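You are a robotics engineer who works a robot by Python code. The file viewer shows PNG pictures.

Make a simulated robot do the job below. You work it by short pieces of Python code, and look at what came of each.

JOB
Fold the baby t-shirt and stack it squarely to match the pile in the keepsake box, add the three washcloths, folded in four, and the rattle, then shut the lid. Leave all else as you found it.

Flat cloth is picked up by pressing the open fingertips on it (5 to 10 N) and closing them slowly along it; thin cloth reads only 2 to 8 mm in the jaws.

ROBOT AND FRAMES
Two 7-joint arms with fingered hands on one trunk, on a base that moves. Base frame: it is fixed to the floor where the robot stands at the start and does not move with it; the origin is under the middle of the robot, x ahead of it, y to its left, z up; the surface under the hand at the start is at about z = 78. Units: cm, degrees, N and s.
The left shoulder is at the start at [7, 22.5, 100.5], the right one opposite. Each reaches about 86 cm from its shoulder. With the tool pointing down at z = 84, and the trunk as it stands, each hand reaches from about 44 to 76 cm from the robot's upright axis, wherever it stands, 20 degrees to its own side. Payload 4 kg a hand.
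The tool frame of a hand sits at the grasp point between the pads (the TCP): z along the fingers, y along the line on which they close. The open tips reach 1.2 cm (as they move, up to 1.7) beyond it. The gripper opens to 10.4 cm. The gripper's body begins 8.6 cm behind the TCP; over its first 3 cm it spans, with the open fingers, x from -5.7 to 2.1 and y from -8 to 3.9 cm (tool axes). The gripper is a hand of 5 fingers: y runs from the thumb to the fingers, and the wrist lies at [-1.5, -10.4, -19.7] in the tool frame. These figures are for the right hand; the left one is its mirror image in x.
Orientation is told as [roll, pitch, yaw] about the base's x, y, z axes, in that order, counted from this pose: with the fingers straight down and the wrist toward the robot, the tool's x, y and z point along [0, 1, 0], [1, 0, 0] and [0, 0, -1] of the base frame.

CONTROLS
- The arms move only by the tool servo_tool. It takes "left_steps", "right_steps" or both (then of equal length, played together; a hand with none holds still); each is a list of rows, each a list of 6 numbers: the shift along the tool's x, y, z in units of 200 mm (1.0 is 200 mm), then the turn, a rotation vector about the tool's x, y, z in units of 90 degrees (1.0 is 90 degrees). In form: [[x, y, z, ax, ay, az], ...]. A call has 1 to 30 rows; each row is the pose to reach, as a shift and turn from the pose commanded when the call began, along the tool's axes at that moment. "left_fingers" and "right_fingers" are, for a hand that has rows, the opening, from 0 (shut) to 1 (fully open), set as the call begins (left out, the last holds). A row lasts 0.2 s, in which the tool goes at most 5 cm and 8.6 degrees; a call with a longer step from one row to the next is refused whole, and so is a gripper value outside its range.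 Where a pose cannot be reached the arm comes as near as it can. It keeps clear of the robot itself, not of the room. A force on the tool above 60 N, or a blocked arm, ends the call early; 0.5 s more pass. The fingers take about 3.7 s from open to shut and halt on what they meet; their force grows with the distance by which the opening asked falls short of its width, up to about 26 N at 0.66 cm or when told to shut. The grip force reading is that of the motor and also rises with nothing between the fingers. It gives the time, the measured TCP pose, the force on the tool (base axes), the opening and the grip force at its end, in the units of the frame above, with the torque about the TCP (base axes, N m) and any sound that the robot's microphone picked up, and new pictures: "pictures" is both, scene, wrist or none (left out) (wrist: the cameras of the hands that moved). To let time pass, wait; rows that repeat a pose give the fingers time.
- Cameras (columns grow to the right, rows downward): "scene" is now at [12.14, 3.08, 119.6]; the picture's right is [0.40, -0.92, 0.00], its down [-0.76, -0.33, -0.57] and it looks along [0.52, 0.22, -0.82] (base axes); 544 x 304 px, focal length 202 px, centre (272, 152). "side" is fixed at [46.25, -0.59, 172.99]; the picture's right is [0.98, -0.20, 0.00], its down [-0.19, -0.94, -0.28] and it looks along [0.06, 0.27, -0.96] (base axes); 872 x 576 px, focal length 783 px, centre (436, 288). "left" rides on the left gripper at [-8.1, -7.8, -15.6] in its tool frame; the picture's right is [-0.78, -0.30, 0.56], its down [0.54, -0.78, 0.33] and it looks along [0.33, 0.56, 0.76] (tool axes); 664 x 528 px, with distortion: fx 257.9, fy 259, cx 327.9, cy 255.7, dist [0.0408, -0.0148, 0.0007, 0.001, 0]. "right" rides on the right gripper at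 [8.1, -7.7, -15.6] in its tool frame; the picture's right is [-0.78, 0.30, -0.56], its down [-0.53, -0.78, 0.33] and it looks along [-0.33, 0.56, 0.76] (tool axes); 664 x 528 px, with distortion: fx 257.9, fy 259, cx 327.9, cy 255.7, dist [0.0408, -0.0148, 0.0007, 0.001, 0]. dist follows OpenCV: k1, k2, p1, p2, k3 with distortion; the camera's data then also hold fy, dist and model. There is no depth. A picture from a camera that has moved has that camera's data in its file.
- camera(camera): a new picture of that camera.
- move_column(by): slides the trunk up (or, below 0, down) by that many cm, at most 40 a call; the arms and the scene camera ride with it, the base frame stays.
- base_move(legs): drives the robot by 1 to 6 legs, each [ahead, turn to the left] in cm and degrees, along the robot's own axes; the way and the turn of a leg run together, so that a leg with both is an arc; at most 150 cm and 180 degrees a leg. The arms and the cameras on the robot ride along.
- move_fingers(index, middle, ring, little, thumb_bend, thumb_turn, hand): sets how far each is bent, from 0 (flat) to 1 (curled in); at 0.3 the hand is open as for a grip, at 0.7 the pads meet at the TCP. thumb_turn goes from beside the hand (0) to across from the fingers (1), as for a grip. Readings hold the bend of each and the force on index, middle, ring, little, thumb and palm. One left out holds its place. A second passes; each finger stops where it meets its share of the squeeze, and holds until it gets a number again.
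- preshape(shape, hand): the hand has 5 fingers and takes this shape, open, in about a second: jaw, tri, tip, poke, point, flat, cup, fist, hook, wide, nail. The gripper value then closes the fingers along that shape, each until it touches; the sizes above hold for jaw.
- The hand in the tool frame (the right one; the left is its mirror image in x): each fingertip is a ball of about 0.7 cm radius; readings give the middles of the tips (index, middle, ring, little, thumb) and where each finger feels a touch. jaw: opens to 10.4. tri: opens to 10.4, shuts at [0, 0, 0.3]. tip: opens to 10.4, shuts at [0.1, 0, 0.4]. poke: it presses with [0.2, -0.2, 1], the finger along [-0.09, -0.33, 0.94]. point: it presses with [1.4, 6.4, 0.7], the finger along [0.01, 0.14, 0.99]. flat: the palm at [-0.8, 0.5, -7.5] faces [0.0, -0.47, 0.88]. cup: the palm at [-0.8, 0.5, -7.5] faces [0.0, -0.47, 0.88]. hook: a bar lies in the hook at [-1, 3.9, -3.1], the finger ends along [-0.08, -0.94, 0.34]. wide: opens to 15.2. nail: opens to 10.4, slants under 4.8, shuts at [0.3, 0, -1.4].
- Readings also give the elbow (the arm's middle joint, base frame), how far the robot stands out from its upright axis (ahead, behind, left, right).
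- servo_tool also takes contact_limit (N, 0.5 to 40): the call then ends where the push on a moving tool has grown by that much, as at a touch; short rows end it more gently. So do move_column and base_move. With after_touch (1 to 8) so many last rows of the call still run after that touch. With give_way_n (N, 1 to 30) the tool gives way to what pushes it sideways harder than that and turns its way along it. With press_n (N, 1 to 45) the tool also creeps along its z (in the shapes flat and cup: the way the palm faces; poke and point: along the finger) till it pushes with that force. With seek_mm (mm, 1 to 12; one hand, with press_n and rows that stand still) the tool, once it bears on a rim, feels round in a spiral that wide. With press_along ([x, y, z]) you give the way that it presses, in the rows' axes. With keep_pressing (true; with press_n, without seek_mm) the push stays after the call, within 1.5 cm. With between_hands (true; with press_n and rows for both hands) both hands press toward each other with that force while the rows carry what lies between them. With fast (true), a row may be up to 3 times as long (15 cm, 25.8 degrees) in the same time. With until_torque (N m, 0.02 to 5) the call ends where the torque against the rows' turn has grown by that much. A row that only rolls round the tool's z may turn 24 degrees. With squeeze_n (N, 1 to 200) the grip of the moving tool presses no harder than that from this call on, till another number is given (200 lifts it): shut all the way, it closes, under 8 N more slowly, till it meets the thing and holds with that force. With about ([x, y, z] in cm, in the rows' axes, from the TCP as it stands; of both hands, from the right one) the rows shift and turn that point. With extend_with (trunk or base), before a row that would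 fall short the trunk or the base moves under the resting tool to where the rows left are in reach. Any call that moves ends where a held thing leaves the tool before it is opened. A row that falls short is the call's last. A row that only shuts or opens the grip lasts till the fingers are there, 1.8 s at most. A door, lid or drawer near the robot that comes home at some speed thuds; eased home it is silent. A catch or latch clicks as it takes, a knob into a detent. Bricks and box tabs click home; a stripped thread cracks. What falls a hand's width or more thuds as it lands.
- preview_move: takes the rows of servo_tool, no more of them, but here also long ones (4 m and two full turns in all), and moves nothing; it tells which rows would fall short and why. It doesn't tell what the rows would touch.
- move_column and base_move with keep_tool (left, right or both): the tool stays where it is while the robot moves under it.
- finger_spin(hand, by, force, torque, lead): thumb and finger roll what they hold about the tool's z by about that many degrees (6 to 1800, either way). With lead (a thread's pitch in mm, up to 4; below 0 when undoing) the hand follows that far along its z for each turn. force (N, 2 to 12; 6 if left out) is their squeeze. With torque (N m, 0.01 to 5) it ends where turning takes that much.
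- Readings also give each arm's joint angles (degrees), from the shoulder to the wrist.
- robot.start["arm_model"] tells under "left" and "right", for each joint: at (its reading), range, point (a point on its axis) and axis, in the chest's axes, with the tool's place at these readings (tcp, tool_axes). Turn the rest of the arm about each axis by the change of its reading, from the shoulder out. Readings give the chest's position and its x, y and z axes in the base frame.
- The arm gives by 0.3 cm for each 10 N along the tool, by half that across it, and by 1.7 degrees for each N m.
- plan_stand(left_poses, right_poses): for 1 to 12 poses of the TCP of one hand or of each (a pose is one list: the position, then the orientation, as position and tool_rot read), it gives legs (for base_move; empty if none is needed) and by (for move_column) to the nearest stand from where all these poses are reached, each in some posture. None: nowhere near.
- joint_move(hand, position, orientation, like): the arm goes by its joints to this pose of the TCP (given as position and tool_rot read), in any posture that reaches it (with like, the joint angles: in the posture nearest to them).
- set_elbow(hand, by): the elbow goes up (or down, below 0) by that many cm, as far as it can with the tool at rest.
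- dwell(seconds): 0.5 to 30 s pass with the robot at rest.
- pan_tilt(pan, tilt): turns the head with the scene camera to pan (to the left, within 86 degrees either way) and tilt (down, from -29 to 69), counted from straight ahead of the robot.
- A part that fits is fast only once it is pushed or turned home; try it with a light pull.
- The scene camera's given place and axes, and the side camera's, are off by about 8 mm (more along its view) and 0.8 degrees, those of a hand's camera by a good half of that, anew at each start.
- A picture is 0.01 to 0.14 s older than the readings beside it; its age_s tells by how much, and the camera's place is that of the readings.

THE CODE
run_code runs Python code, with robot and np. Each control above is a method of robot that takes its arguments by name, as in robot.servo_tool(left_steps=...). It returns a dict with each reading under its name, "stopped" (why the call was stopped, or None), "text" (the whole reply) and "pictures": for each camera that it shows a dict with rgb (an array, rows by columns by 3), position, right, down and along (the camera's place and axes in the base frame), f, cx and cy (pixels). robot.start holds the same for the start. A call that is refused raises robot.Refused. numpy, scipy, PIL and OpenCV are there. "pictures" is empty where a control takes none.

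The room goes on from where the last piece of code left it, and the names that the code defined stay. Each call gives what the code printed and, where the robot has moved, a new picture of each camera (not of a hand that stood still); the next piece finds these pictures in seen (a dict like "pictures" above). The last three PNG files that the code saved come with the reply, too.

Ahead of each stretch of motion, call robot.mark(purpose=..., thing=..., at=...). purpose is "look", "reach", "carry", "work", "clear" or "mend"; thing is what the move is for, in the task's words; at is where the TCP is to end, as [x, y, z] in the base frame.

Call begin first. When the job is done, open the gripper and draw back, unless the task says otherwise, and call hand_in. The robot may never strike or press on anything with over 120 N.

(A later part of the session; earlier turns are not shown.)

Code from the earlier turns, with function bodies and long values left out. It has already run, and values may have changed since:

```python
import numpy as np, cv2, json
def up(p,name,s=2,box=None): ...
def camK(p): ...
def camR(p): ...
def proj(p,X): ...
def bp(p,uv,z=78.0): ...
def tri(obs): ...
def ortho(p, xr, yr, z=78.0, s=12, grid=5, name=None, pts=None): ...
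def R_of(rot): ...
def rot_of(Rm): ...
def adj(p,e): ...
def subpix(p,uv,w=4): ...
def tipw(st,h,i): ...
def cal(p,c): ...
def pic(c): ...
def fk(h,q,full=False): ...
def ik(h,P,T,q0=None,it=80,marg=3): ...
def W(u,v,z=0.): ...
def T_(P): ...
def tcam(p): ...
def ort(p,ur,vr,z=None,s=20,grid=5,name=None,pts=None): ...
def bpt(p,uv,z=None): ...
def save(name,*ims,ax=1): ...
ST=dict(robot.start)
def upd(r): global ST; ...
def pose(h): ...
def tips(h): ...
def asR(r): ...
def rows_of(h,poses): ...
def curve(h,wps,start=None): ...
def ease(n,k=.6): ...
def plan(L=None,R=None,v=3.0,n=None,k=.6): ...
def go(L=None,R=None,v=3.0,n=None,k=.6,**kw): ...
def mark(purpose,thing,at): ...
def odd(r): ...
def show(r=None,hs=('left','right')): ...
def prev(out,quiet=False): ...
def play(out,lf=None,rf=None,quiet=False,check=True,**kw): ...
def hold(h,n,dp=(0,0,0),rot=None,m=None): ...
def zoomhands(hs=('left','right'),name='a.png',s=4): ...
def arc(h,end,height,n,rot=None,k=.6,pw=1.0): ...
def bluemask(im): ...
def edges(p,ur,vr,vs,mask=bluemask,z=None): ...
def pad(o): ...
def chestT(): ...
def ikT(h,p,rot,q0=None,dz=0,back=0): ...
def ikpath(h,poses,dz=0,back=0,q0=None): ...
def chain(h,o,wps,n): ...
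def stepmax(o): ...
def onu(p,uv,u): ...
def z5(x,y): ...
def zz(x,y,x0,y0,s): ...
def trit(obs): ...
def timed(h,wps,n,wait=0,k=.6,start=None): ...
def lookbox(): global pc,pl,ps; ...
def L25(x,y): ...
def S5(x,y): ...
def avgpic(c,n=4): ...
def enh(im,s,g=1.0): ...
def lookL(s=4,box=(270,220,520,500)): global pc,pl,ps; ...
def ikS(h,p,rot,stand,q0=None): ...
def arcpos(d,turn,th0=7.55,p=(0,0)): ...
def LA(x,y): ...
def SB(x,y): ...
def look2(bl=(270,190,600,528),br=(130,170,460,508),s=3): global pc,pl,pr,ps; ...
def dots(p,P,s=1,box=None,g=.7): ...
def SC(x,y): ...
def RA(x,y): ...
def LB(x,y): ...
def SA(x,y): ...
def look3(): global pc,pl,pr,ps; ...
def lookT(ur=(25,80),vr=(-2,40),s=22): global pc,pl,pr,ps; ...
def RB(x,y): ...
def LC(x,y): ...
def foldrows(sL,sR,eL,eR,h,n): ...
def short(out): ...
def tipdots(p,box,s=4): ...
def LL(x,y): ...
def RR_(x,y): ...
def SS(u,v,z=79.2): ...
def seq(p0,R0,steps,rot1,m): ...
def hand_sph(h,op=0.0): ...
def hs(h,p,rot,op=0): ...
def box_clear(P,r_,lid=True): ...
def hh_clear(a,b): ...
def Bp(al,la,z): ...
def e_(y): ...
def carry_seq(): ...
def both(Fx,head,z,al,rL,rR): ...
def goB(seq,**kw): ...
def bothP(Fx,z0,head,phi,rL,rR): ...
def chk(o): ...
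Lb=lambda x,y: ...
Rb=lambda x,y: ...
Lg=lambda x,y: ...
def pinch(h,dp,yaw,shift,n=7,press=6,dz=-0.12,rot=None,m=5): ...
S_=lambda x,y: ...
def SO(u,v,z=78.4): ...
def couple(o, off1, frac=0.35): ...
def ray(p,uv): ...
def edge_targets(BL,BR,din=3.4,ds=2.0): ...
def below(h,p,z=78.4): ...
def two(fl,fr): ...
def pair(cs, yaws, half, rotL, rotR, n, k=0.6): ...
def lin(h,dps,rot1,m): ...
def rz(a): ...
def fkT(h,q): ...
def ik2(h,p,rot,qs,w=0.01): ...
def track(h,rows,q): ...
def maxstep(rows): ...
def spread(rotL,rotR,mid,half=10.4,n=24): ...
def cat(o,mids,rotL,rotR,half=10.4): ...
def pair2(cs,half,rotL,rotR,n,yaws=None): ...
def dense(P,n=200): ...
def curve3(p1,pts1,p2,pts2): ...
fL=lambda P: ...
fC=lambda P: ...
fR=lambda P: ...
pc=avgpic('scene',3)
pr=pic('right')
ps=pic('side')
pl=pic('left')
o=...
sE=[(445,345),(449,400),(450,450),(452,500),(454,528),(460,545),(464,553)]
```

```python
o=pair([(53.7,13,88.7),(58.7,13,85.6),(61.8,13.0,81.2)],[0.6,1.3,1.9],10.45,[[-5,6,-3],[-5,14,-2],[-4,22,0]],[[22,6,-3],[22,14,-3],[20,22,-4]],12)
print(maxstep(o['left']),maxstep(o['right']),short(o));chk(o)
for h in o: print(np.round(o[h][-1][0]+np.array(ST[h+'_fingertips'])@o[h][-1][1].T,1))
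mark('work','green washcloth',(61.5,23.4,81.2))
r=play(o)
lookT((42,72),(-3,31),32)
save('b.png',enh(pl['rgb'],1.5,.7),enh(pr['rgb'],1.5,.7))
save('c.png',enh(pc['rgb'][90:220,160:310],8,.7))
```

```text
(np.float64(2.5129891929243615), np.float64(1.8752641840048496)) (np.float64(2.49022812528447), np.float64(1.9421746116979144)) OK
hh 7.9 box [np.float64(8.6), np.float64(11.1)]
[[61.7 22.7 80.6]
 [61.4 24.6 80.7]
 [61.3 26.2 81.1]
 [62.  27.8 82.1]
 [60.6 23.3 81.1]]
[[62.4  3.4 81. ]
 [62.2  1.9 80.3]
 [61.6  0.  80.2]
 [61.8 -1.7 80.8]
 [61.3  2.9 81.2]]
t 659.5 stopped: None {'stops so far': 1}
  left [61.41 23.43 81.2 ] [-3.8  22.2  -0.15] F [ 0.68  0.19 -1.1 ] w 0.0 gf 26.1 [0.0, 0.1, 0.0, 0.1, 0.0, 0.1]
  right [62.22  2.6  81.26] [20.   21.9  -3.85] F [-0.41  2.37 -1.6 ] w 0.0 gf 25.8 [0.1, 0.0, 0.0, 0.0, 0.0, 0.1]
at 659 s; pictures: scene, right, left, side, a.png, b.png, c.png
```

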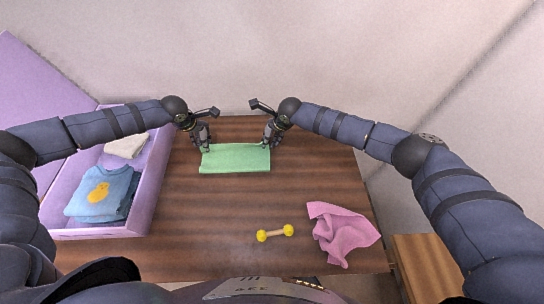

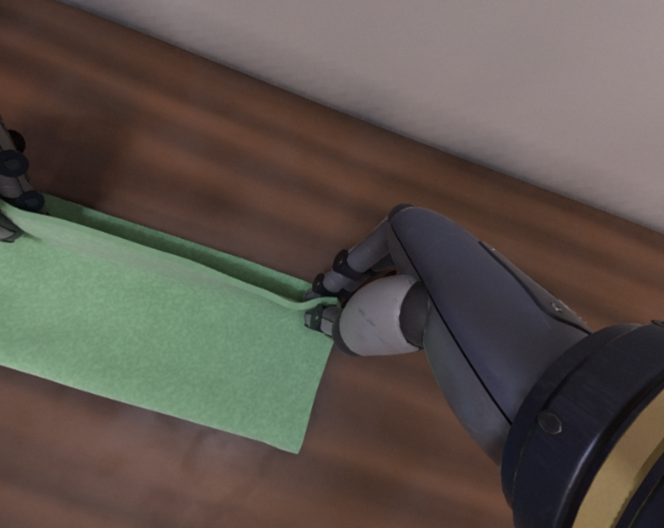

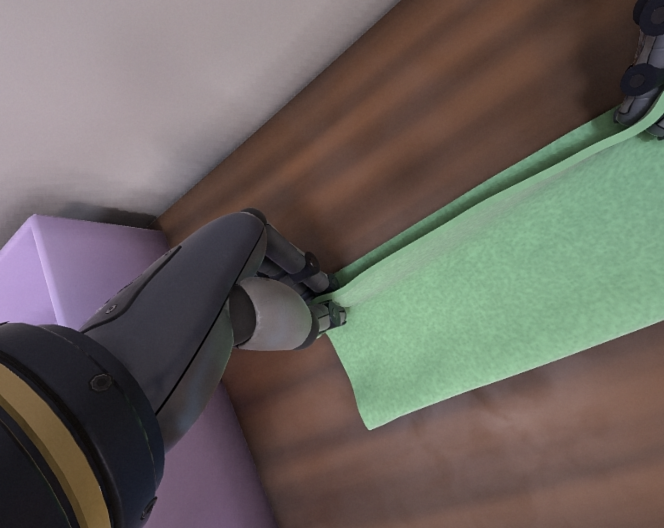

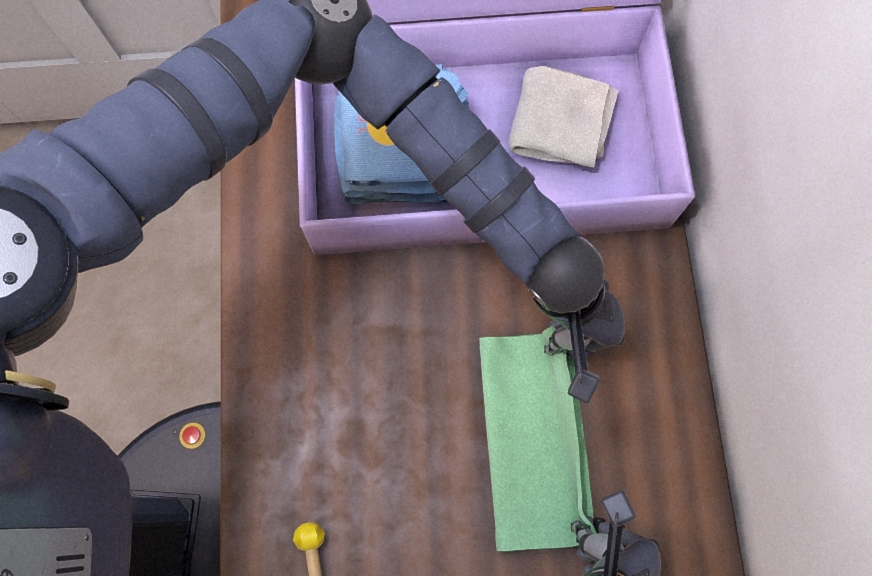

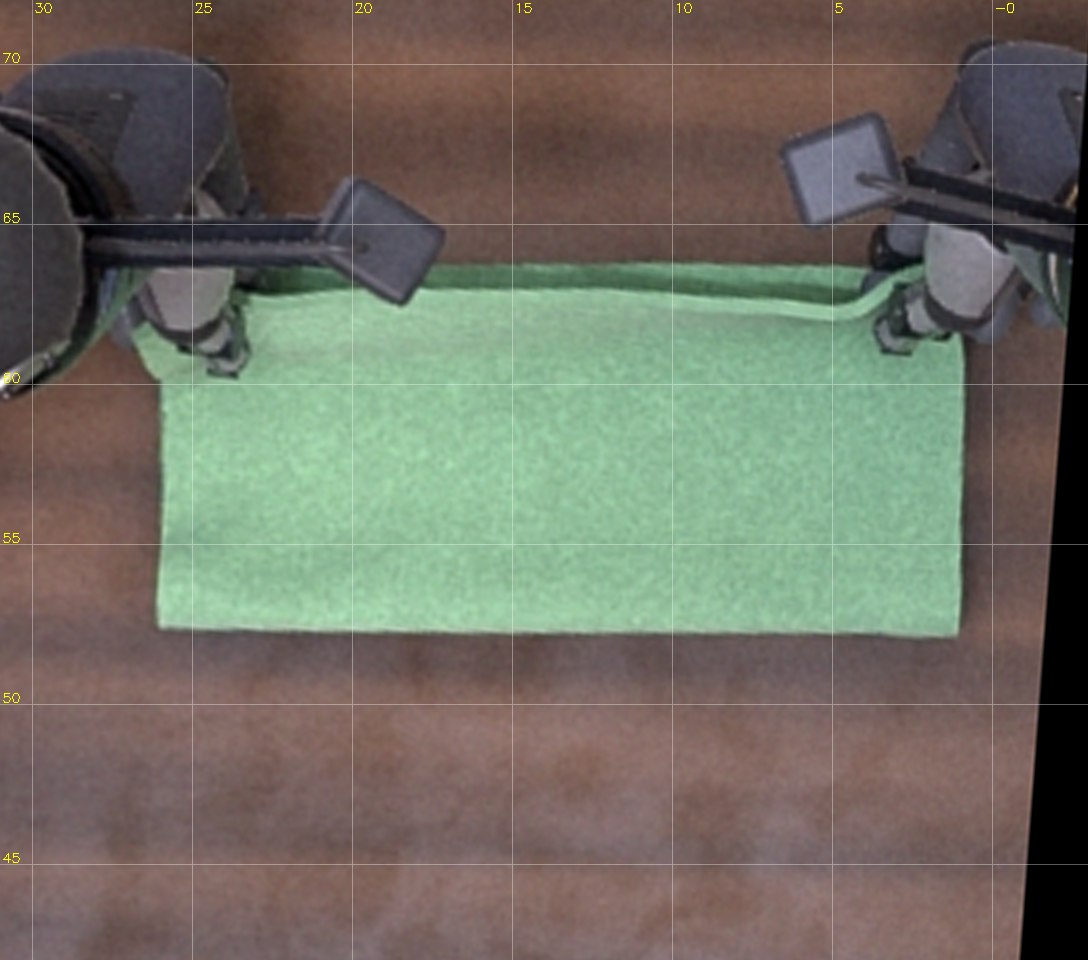

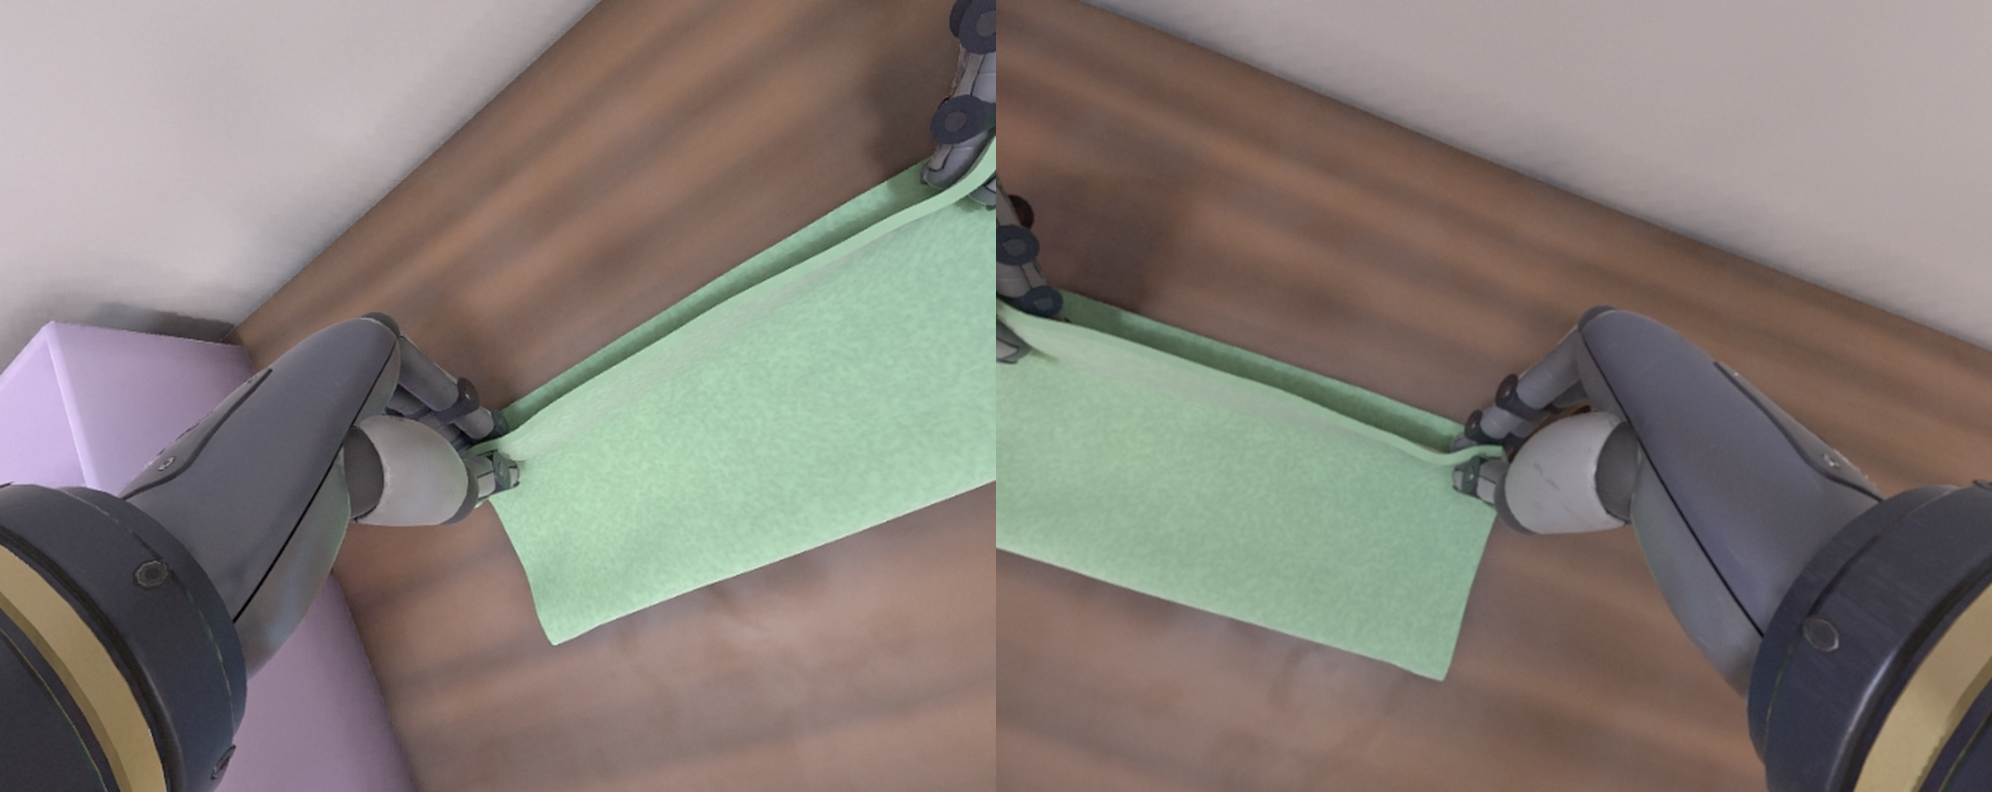

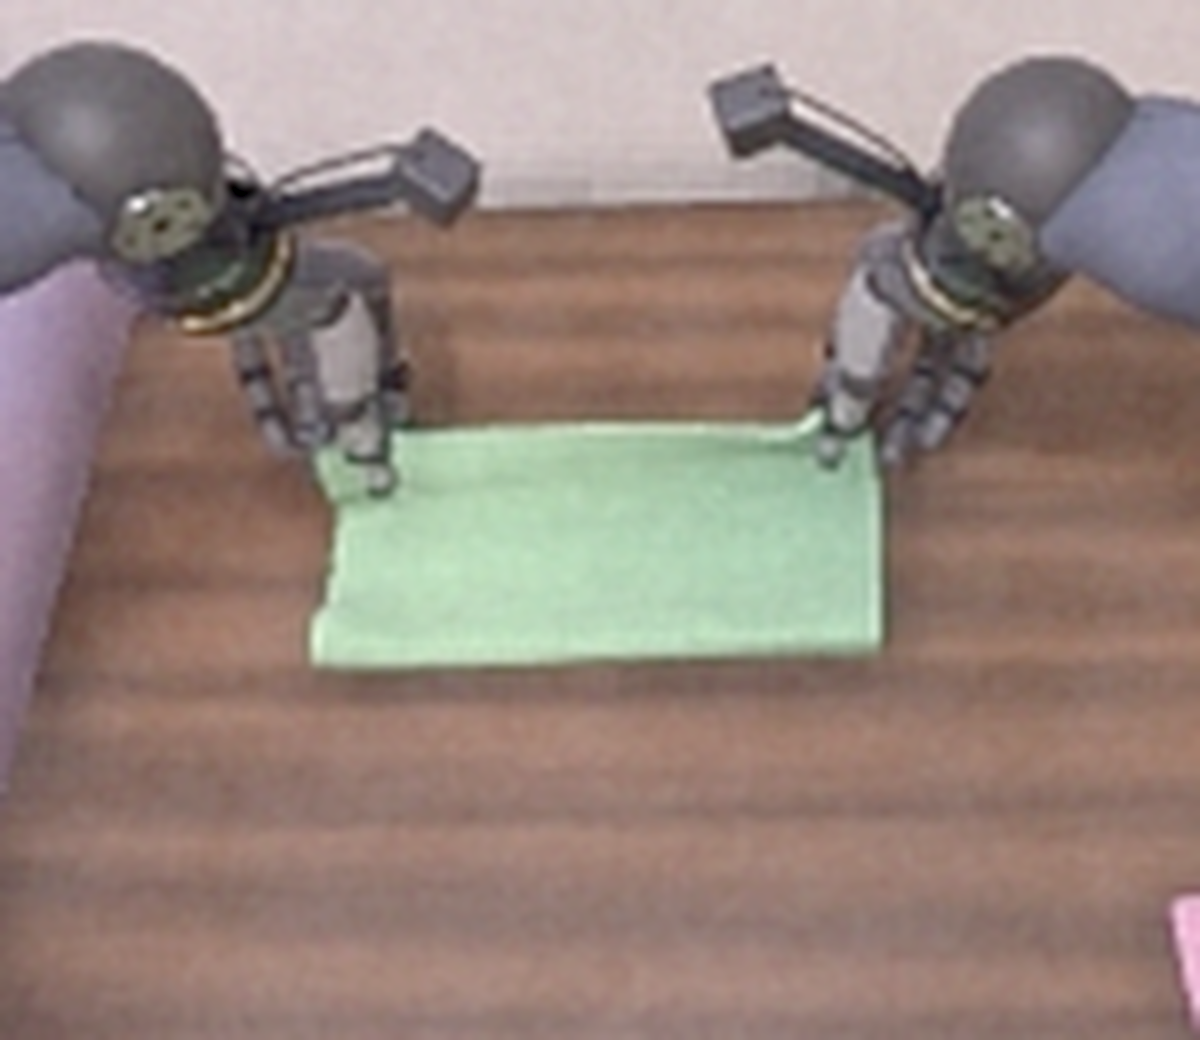

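```python
RL_=lambda p:[-5,p,-2];RR_=lambda p:[21,p,-3]
o1=pair([(55.5,13,86.6),(50.3,13,89.2)],[1.2,0.4],10.45,[RL_(12),RL_(4)],[RR_(12),RR_(4)],10)
mark('mend','green washcloth',(50.3,23.4,89.2))
r=play(o1,quiet=True)
o=pair([(55.3,13,86.9),(58.7,13,83.9),(61.5,13.0,81.2)],[0.8,1.3,1.9],10.45,[RL_(10),RL_(16),[-4,22,0]],[RR_(10),RR_(16),[20,22,-4]],11)
mark('work','green washcloth',(61.2,23.4,81.2))
r=play(o)
lookT((42,72),(-3,31),32)
save('c.png',enh(pc['rgb'][90:220,160:310],8,.7))
```

```text
t 664.7 stopped: None {'stops so far': 1}
  left [61.1  23.49 81.18] [-3.9  22.   -0.15] F [ 1.02 -0.07 -0.6 ] w 0.0 gf 26.0 [0.1, 0.0, 0.1, 0.0, 0.0, 0.1]
  right [61.85  2.59 81.14] [19.8  22.   -4.05] F [1.1  3.88 0.3 ] w 0.0 gf 26.3 [0.0, 0.1, 0.0, 0.0, 0.0, 0.1]
at 665 s; pictures: scene, right, left, side, a.png, c.png
```

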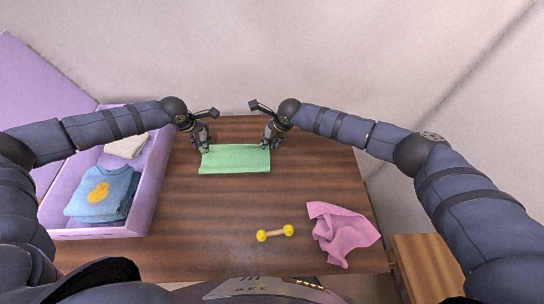

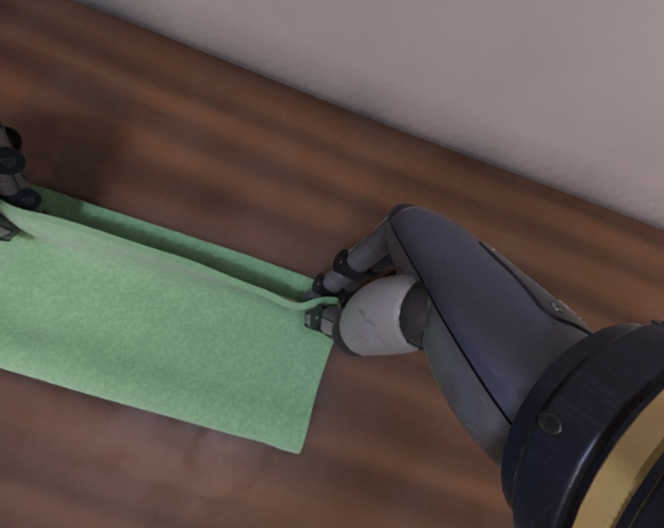

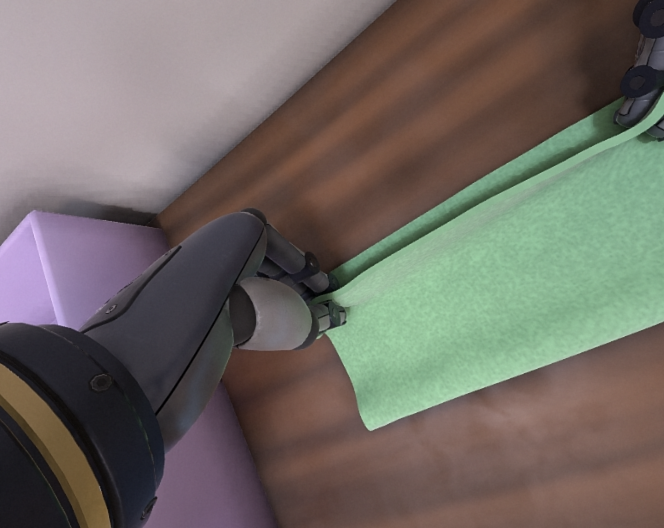

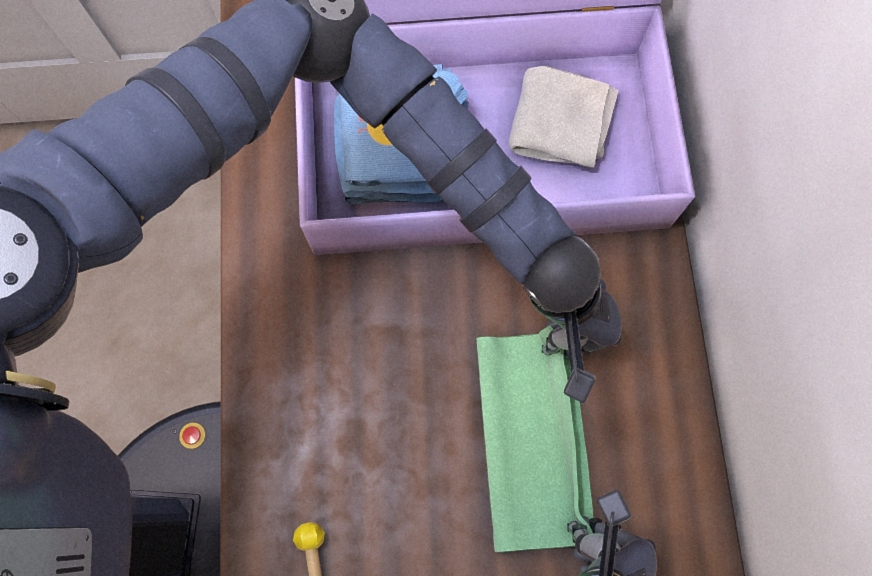

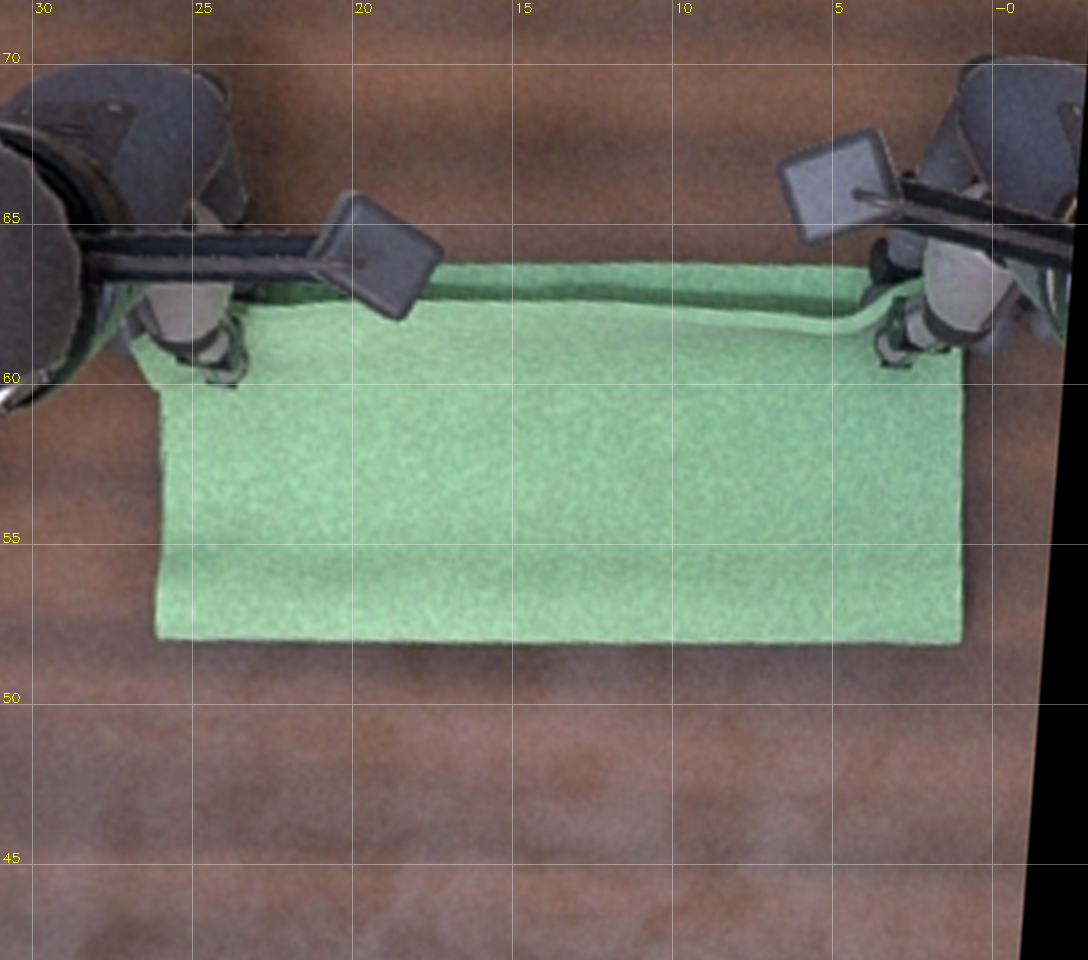

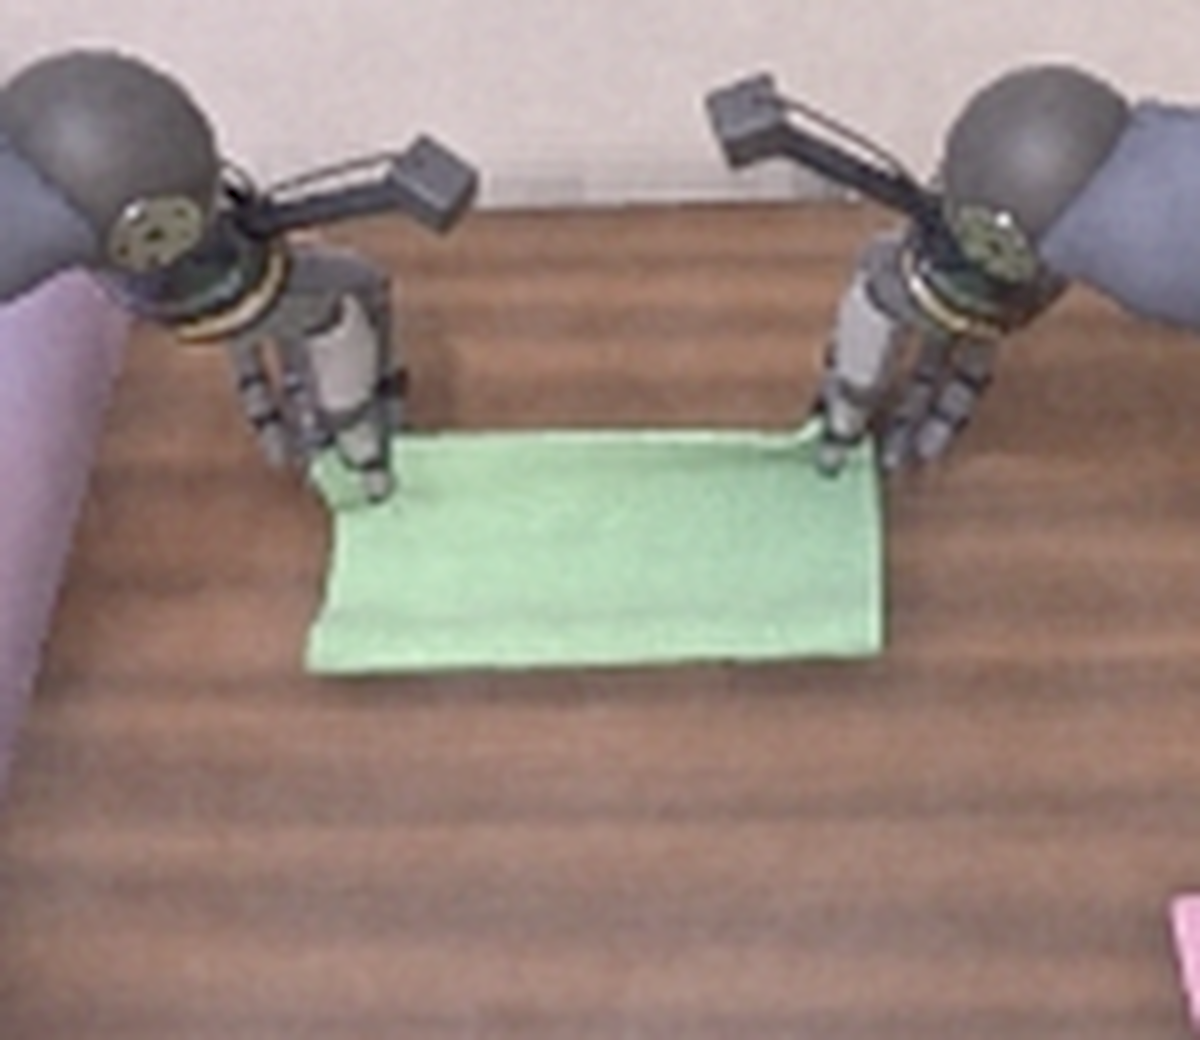

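```python
dps=[(0,0,0),(0.15,0,0),(0.5,0,0),(1.2,0,0),(2.2,0,0.1),(3.3,0,0.5),(4.1,0,1.5),(4.4,0,3.0)]
o=two(lin('left',dps,[-4,12,-4],8),lin('right',dps,[18,12,-2],8))
mark('clear','green washcloth',(65.5,23.5,84.2))
r=play(o,lf=0.24,rf=0.24,quiet=True)
o=two(timed('left',[((63,24,87),[-2,3,-45]),((59.2,24.1,84),[0,-7,-94])],15),timed('right',[((62,-5,89),[14,5,3]),((52,-15,92),[8,0,8])],15))
print(maxstep(o['left']),maxstep(o['right']),short(o));chk(o)
mark('reach','green washcloth',(59.2,24.1,84))
r=play(o,lf=0.42,rf=0.4)
print(r['left_joint angles'],r['right_joint angles'])
lookT((42,72),(-3,31),32)
save('b.png',enh(pl['rgb'],1.5,.7),enh(pr['rgb'],1.5,.7))
save('c.png',enh(pc['rgb'][90:220,160:310],8,.7))
```

```text
(np.float64(7.97832384581989), np.float64(0.7261218018667557)) (np.float64(1.9745511159929063), np.float64(2.0501689573088937)) OK
hh 8.6 box [np.float64(8.4), np.float64(8.4)]
t 670.2 stopped: None {'stops so far': 1}
  left [59.28 24.1  83.98] [  0.1   -6.9  -93.85] F [ 1.13  2.17 -0.2 ] w 4.33 gf 0.1 [0.1, 0.0, 0.0, 0.0, 0.1, 0.0]
  right [ 52.06 -15.04  91.94] [8.4  0.2  8.45] F [-0.3   0.77 -2.  ] w 3.88 gf 0.0 [0.1, 0.1, 0.0, 0.0, 0.0, 0.0]
[56.5, 61.3, -78.2, 81.8, 123.9, -58.5, -86.3] [71.9, 50.9, -91.7, 123.6, 40.6, -59.5, 70.8]
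at 670 s; pictures: scene, right, left, side, a.png, b.png, c.png
```

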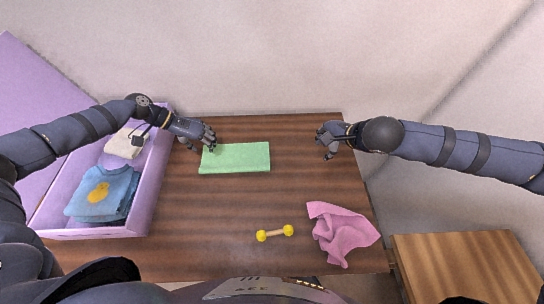

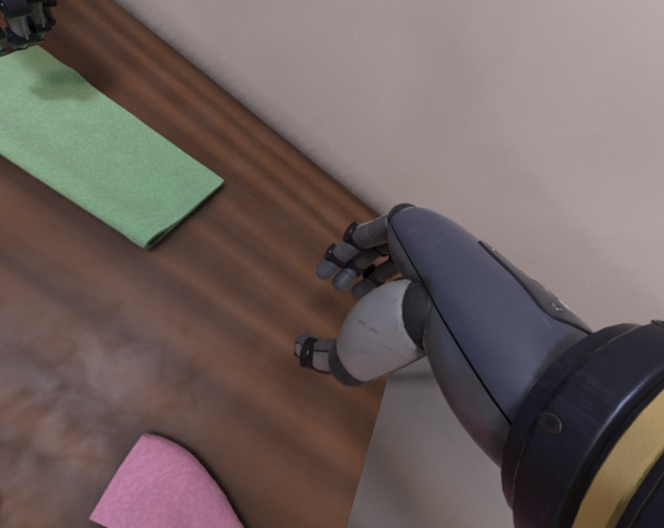

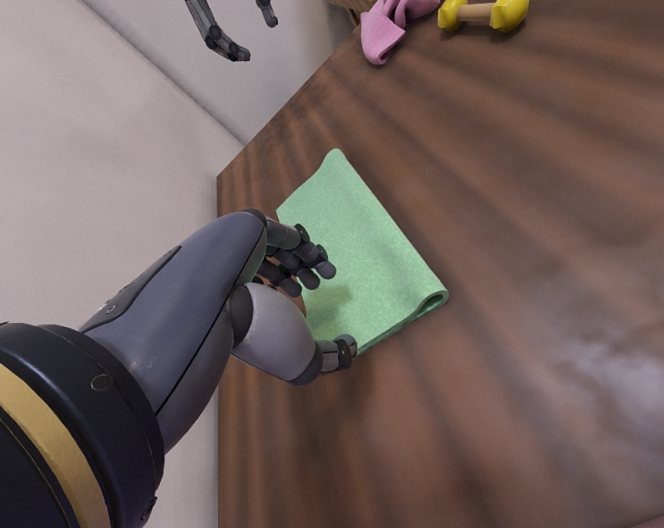

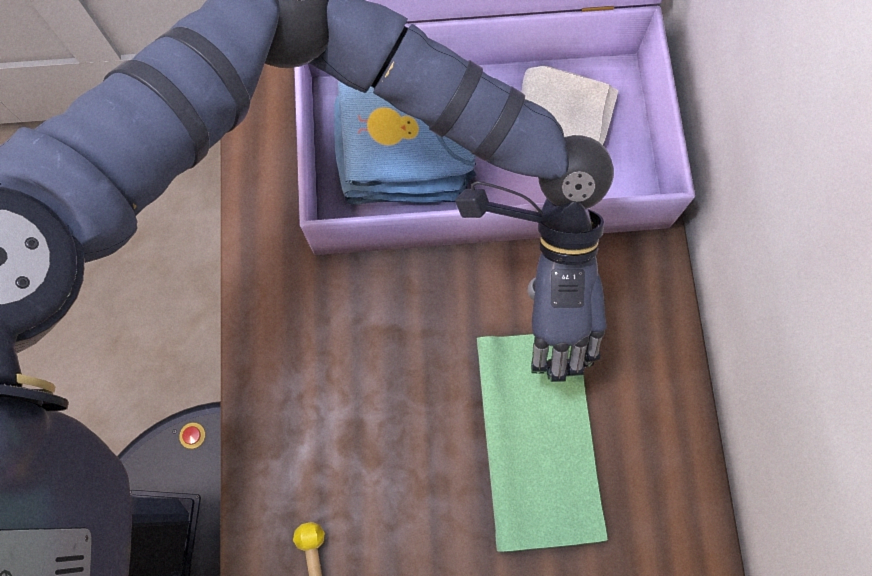

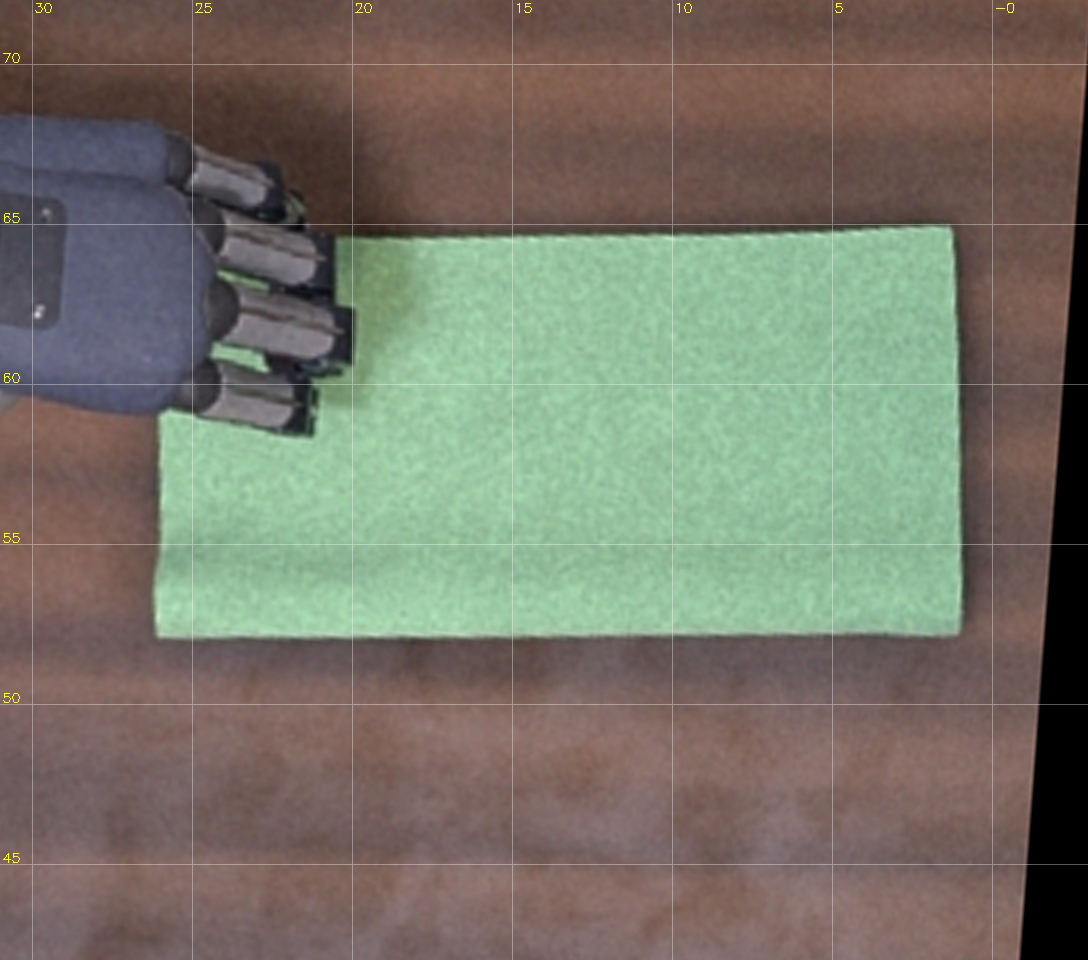

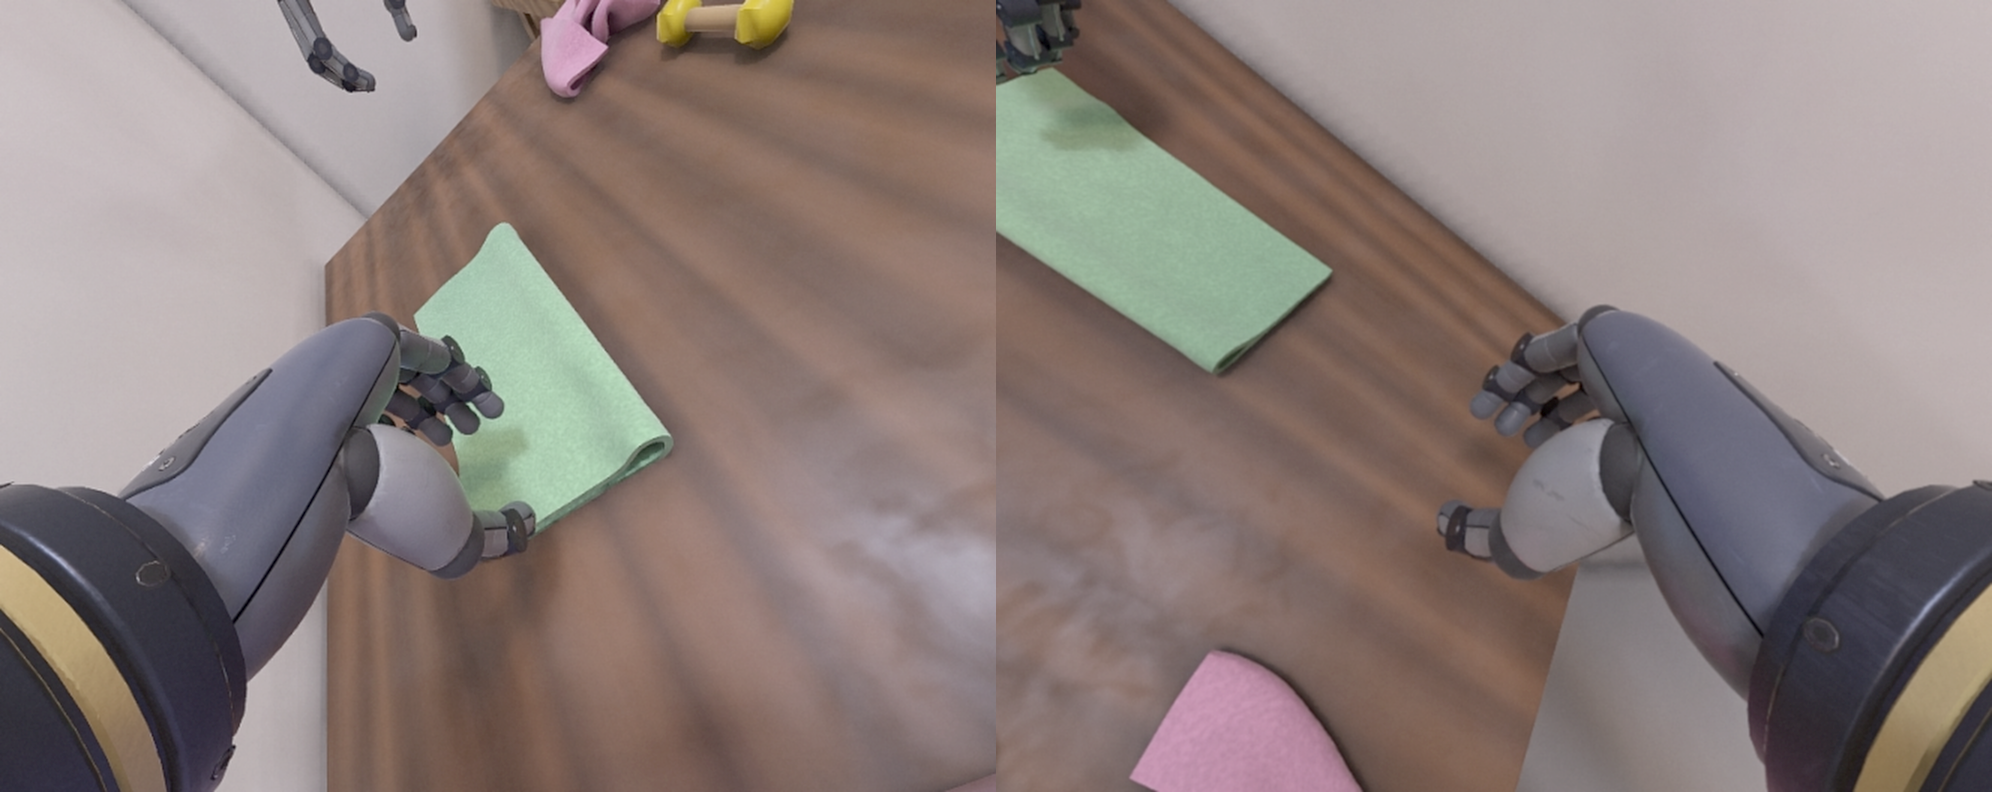

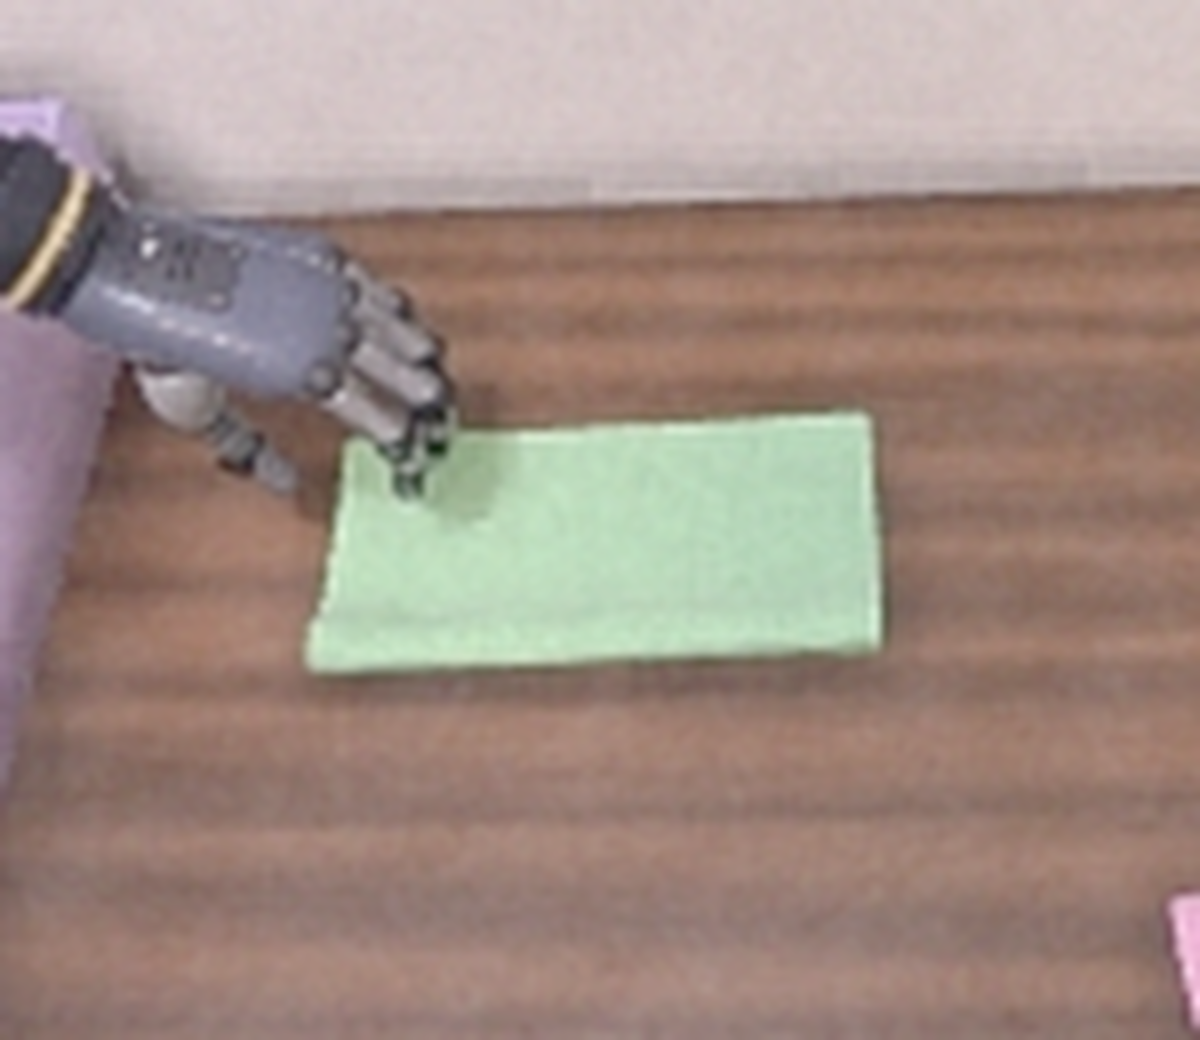

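```python
mark('reach','green washcloth',(59.0,24.05,79.5))
r=play({'left':timed('left',[((59.0,24.05,80),[0,-7,-91])],5)},quiet=True)
r=play({'left':hold('left',5)},press_n=9)
r=play({'left':hold('left',11,(0,-1.4,-0.15),rot=[0,-9,-91],m=8)},lf=0)
lookT((42,72),(-3,31),32)
save('b.png',enh(pl['rgb'][150:500,200:550],3,.7),enh(pc['rgb'][110:200,170:290],9,.7))
```

```text
t 672.6 stopped: None {'stops so far': 1}
  left [58.99 23.97 79.49] [  0.    -6.7  -91.05] F [1.05 2.76 8.9 ] w 4.39 gf 0.1 [0.0, 0.1, 0.0, 0.1, 7.1, 0.0]
t 675.3 stopped: None {'stops so far': 1}
  left [59.06 22.52 79.48] [  0.3   -9.4  -91.05] F [ 0.5   2.29 10.5 ] w 0.0 gf 26.6 [0.0, 0.0, 0.0, 0.0, 0.1, 0.0]
at 675 s; pictures: scene, left, side, a.png
```

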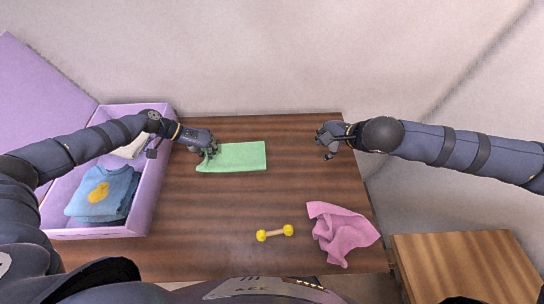

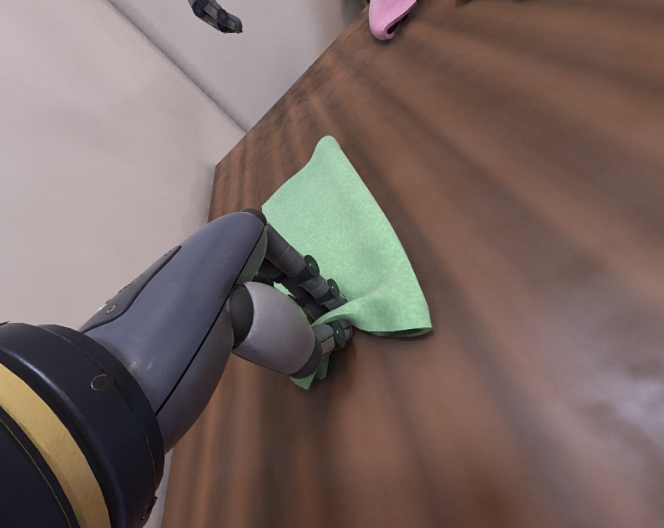

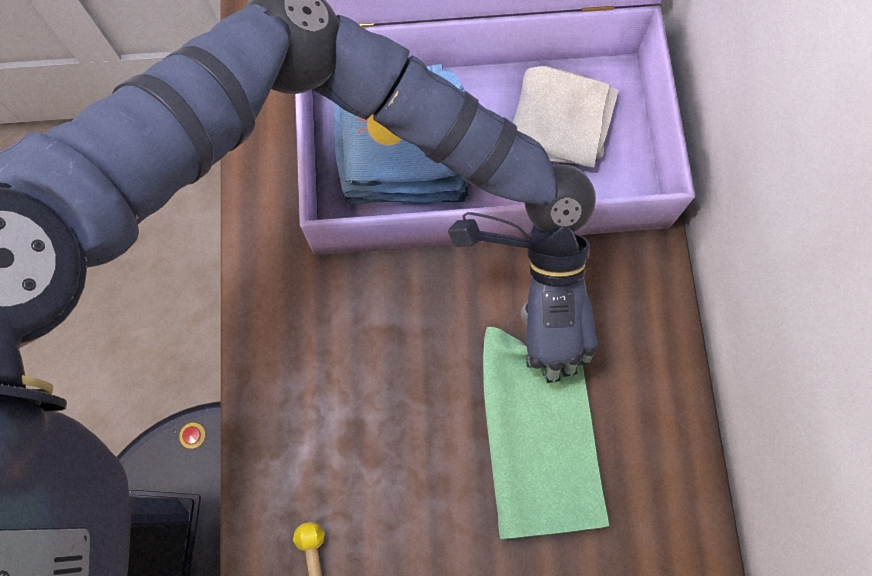

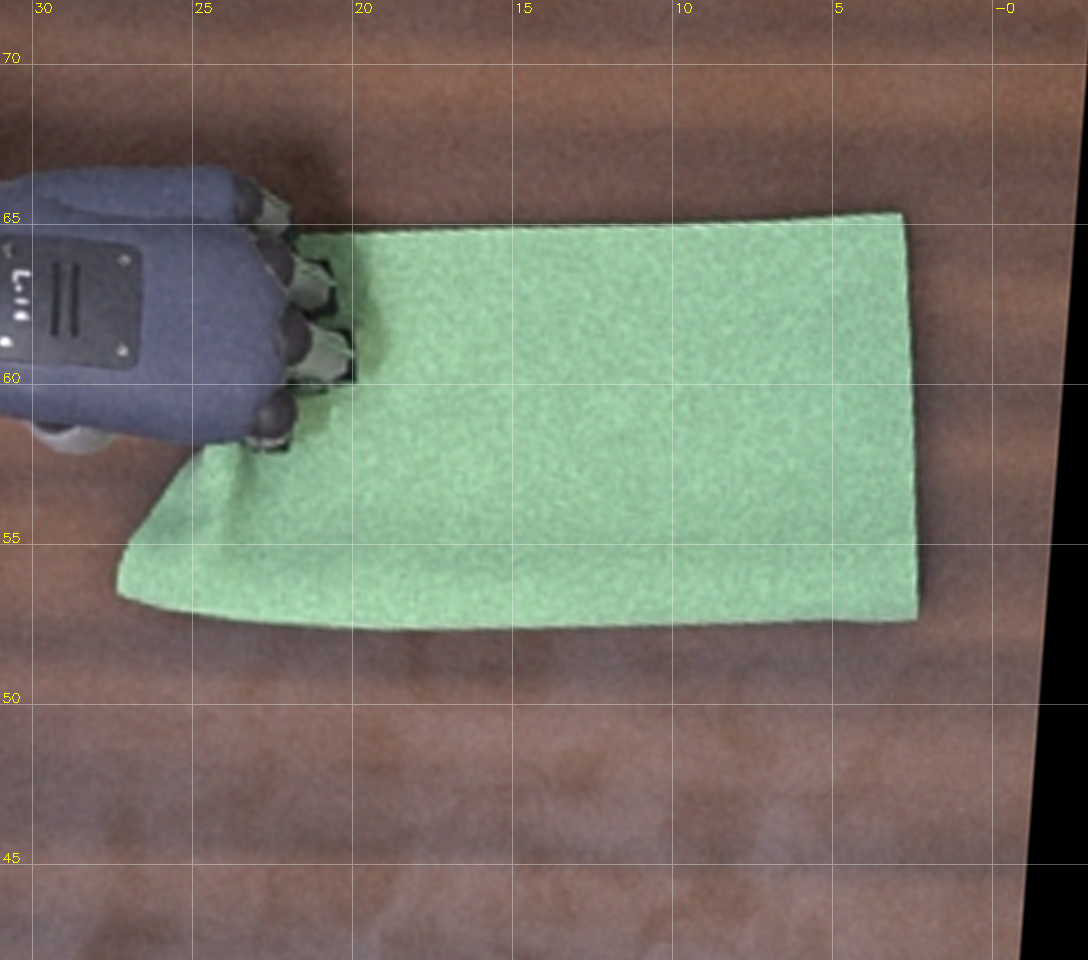

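```python
pl=avgpic('left',3)
save('a.png',enh(pl['rgb'][260:400,270:450],8,.7))
```

```text
at 675 s; pictures: a.png
```

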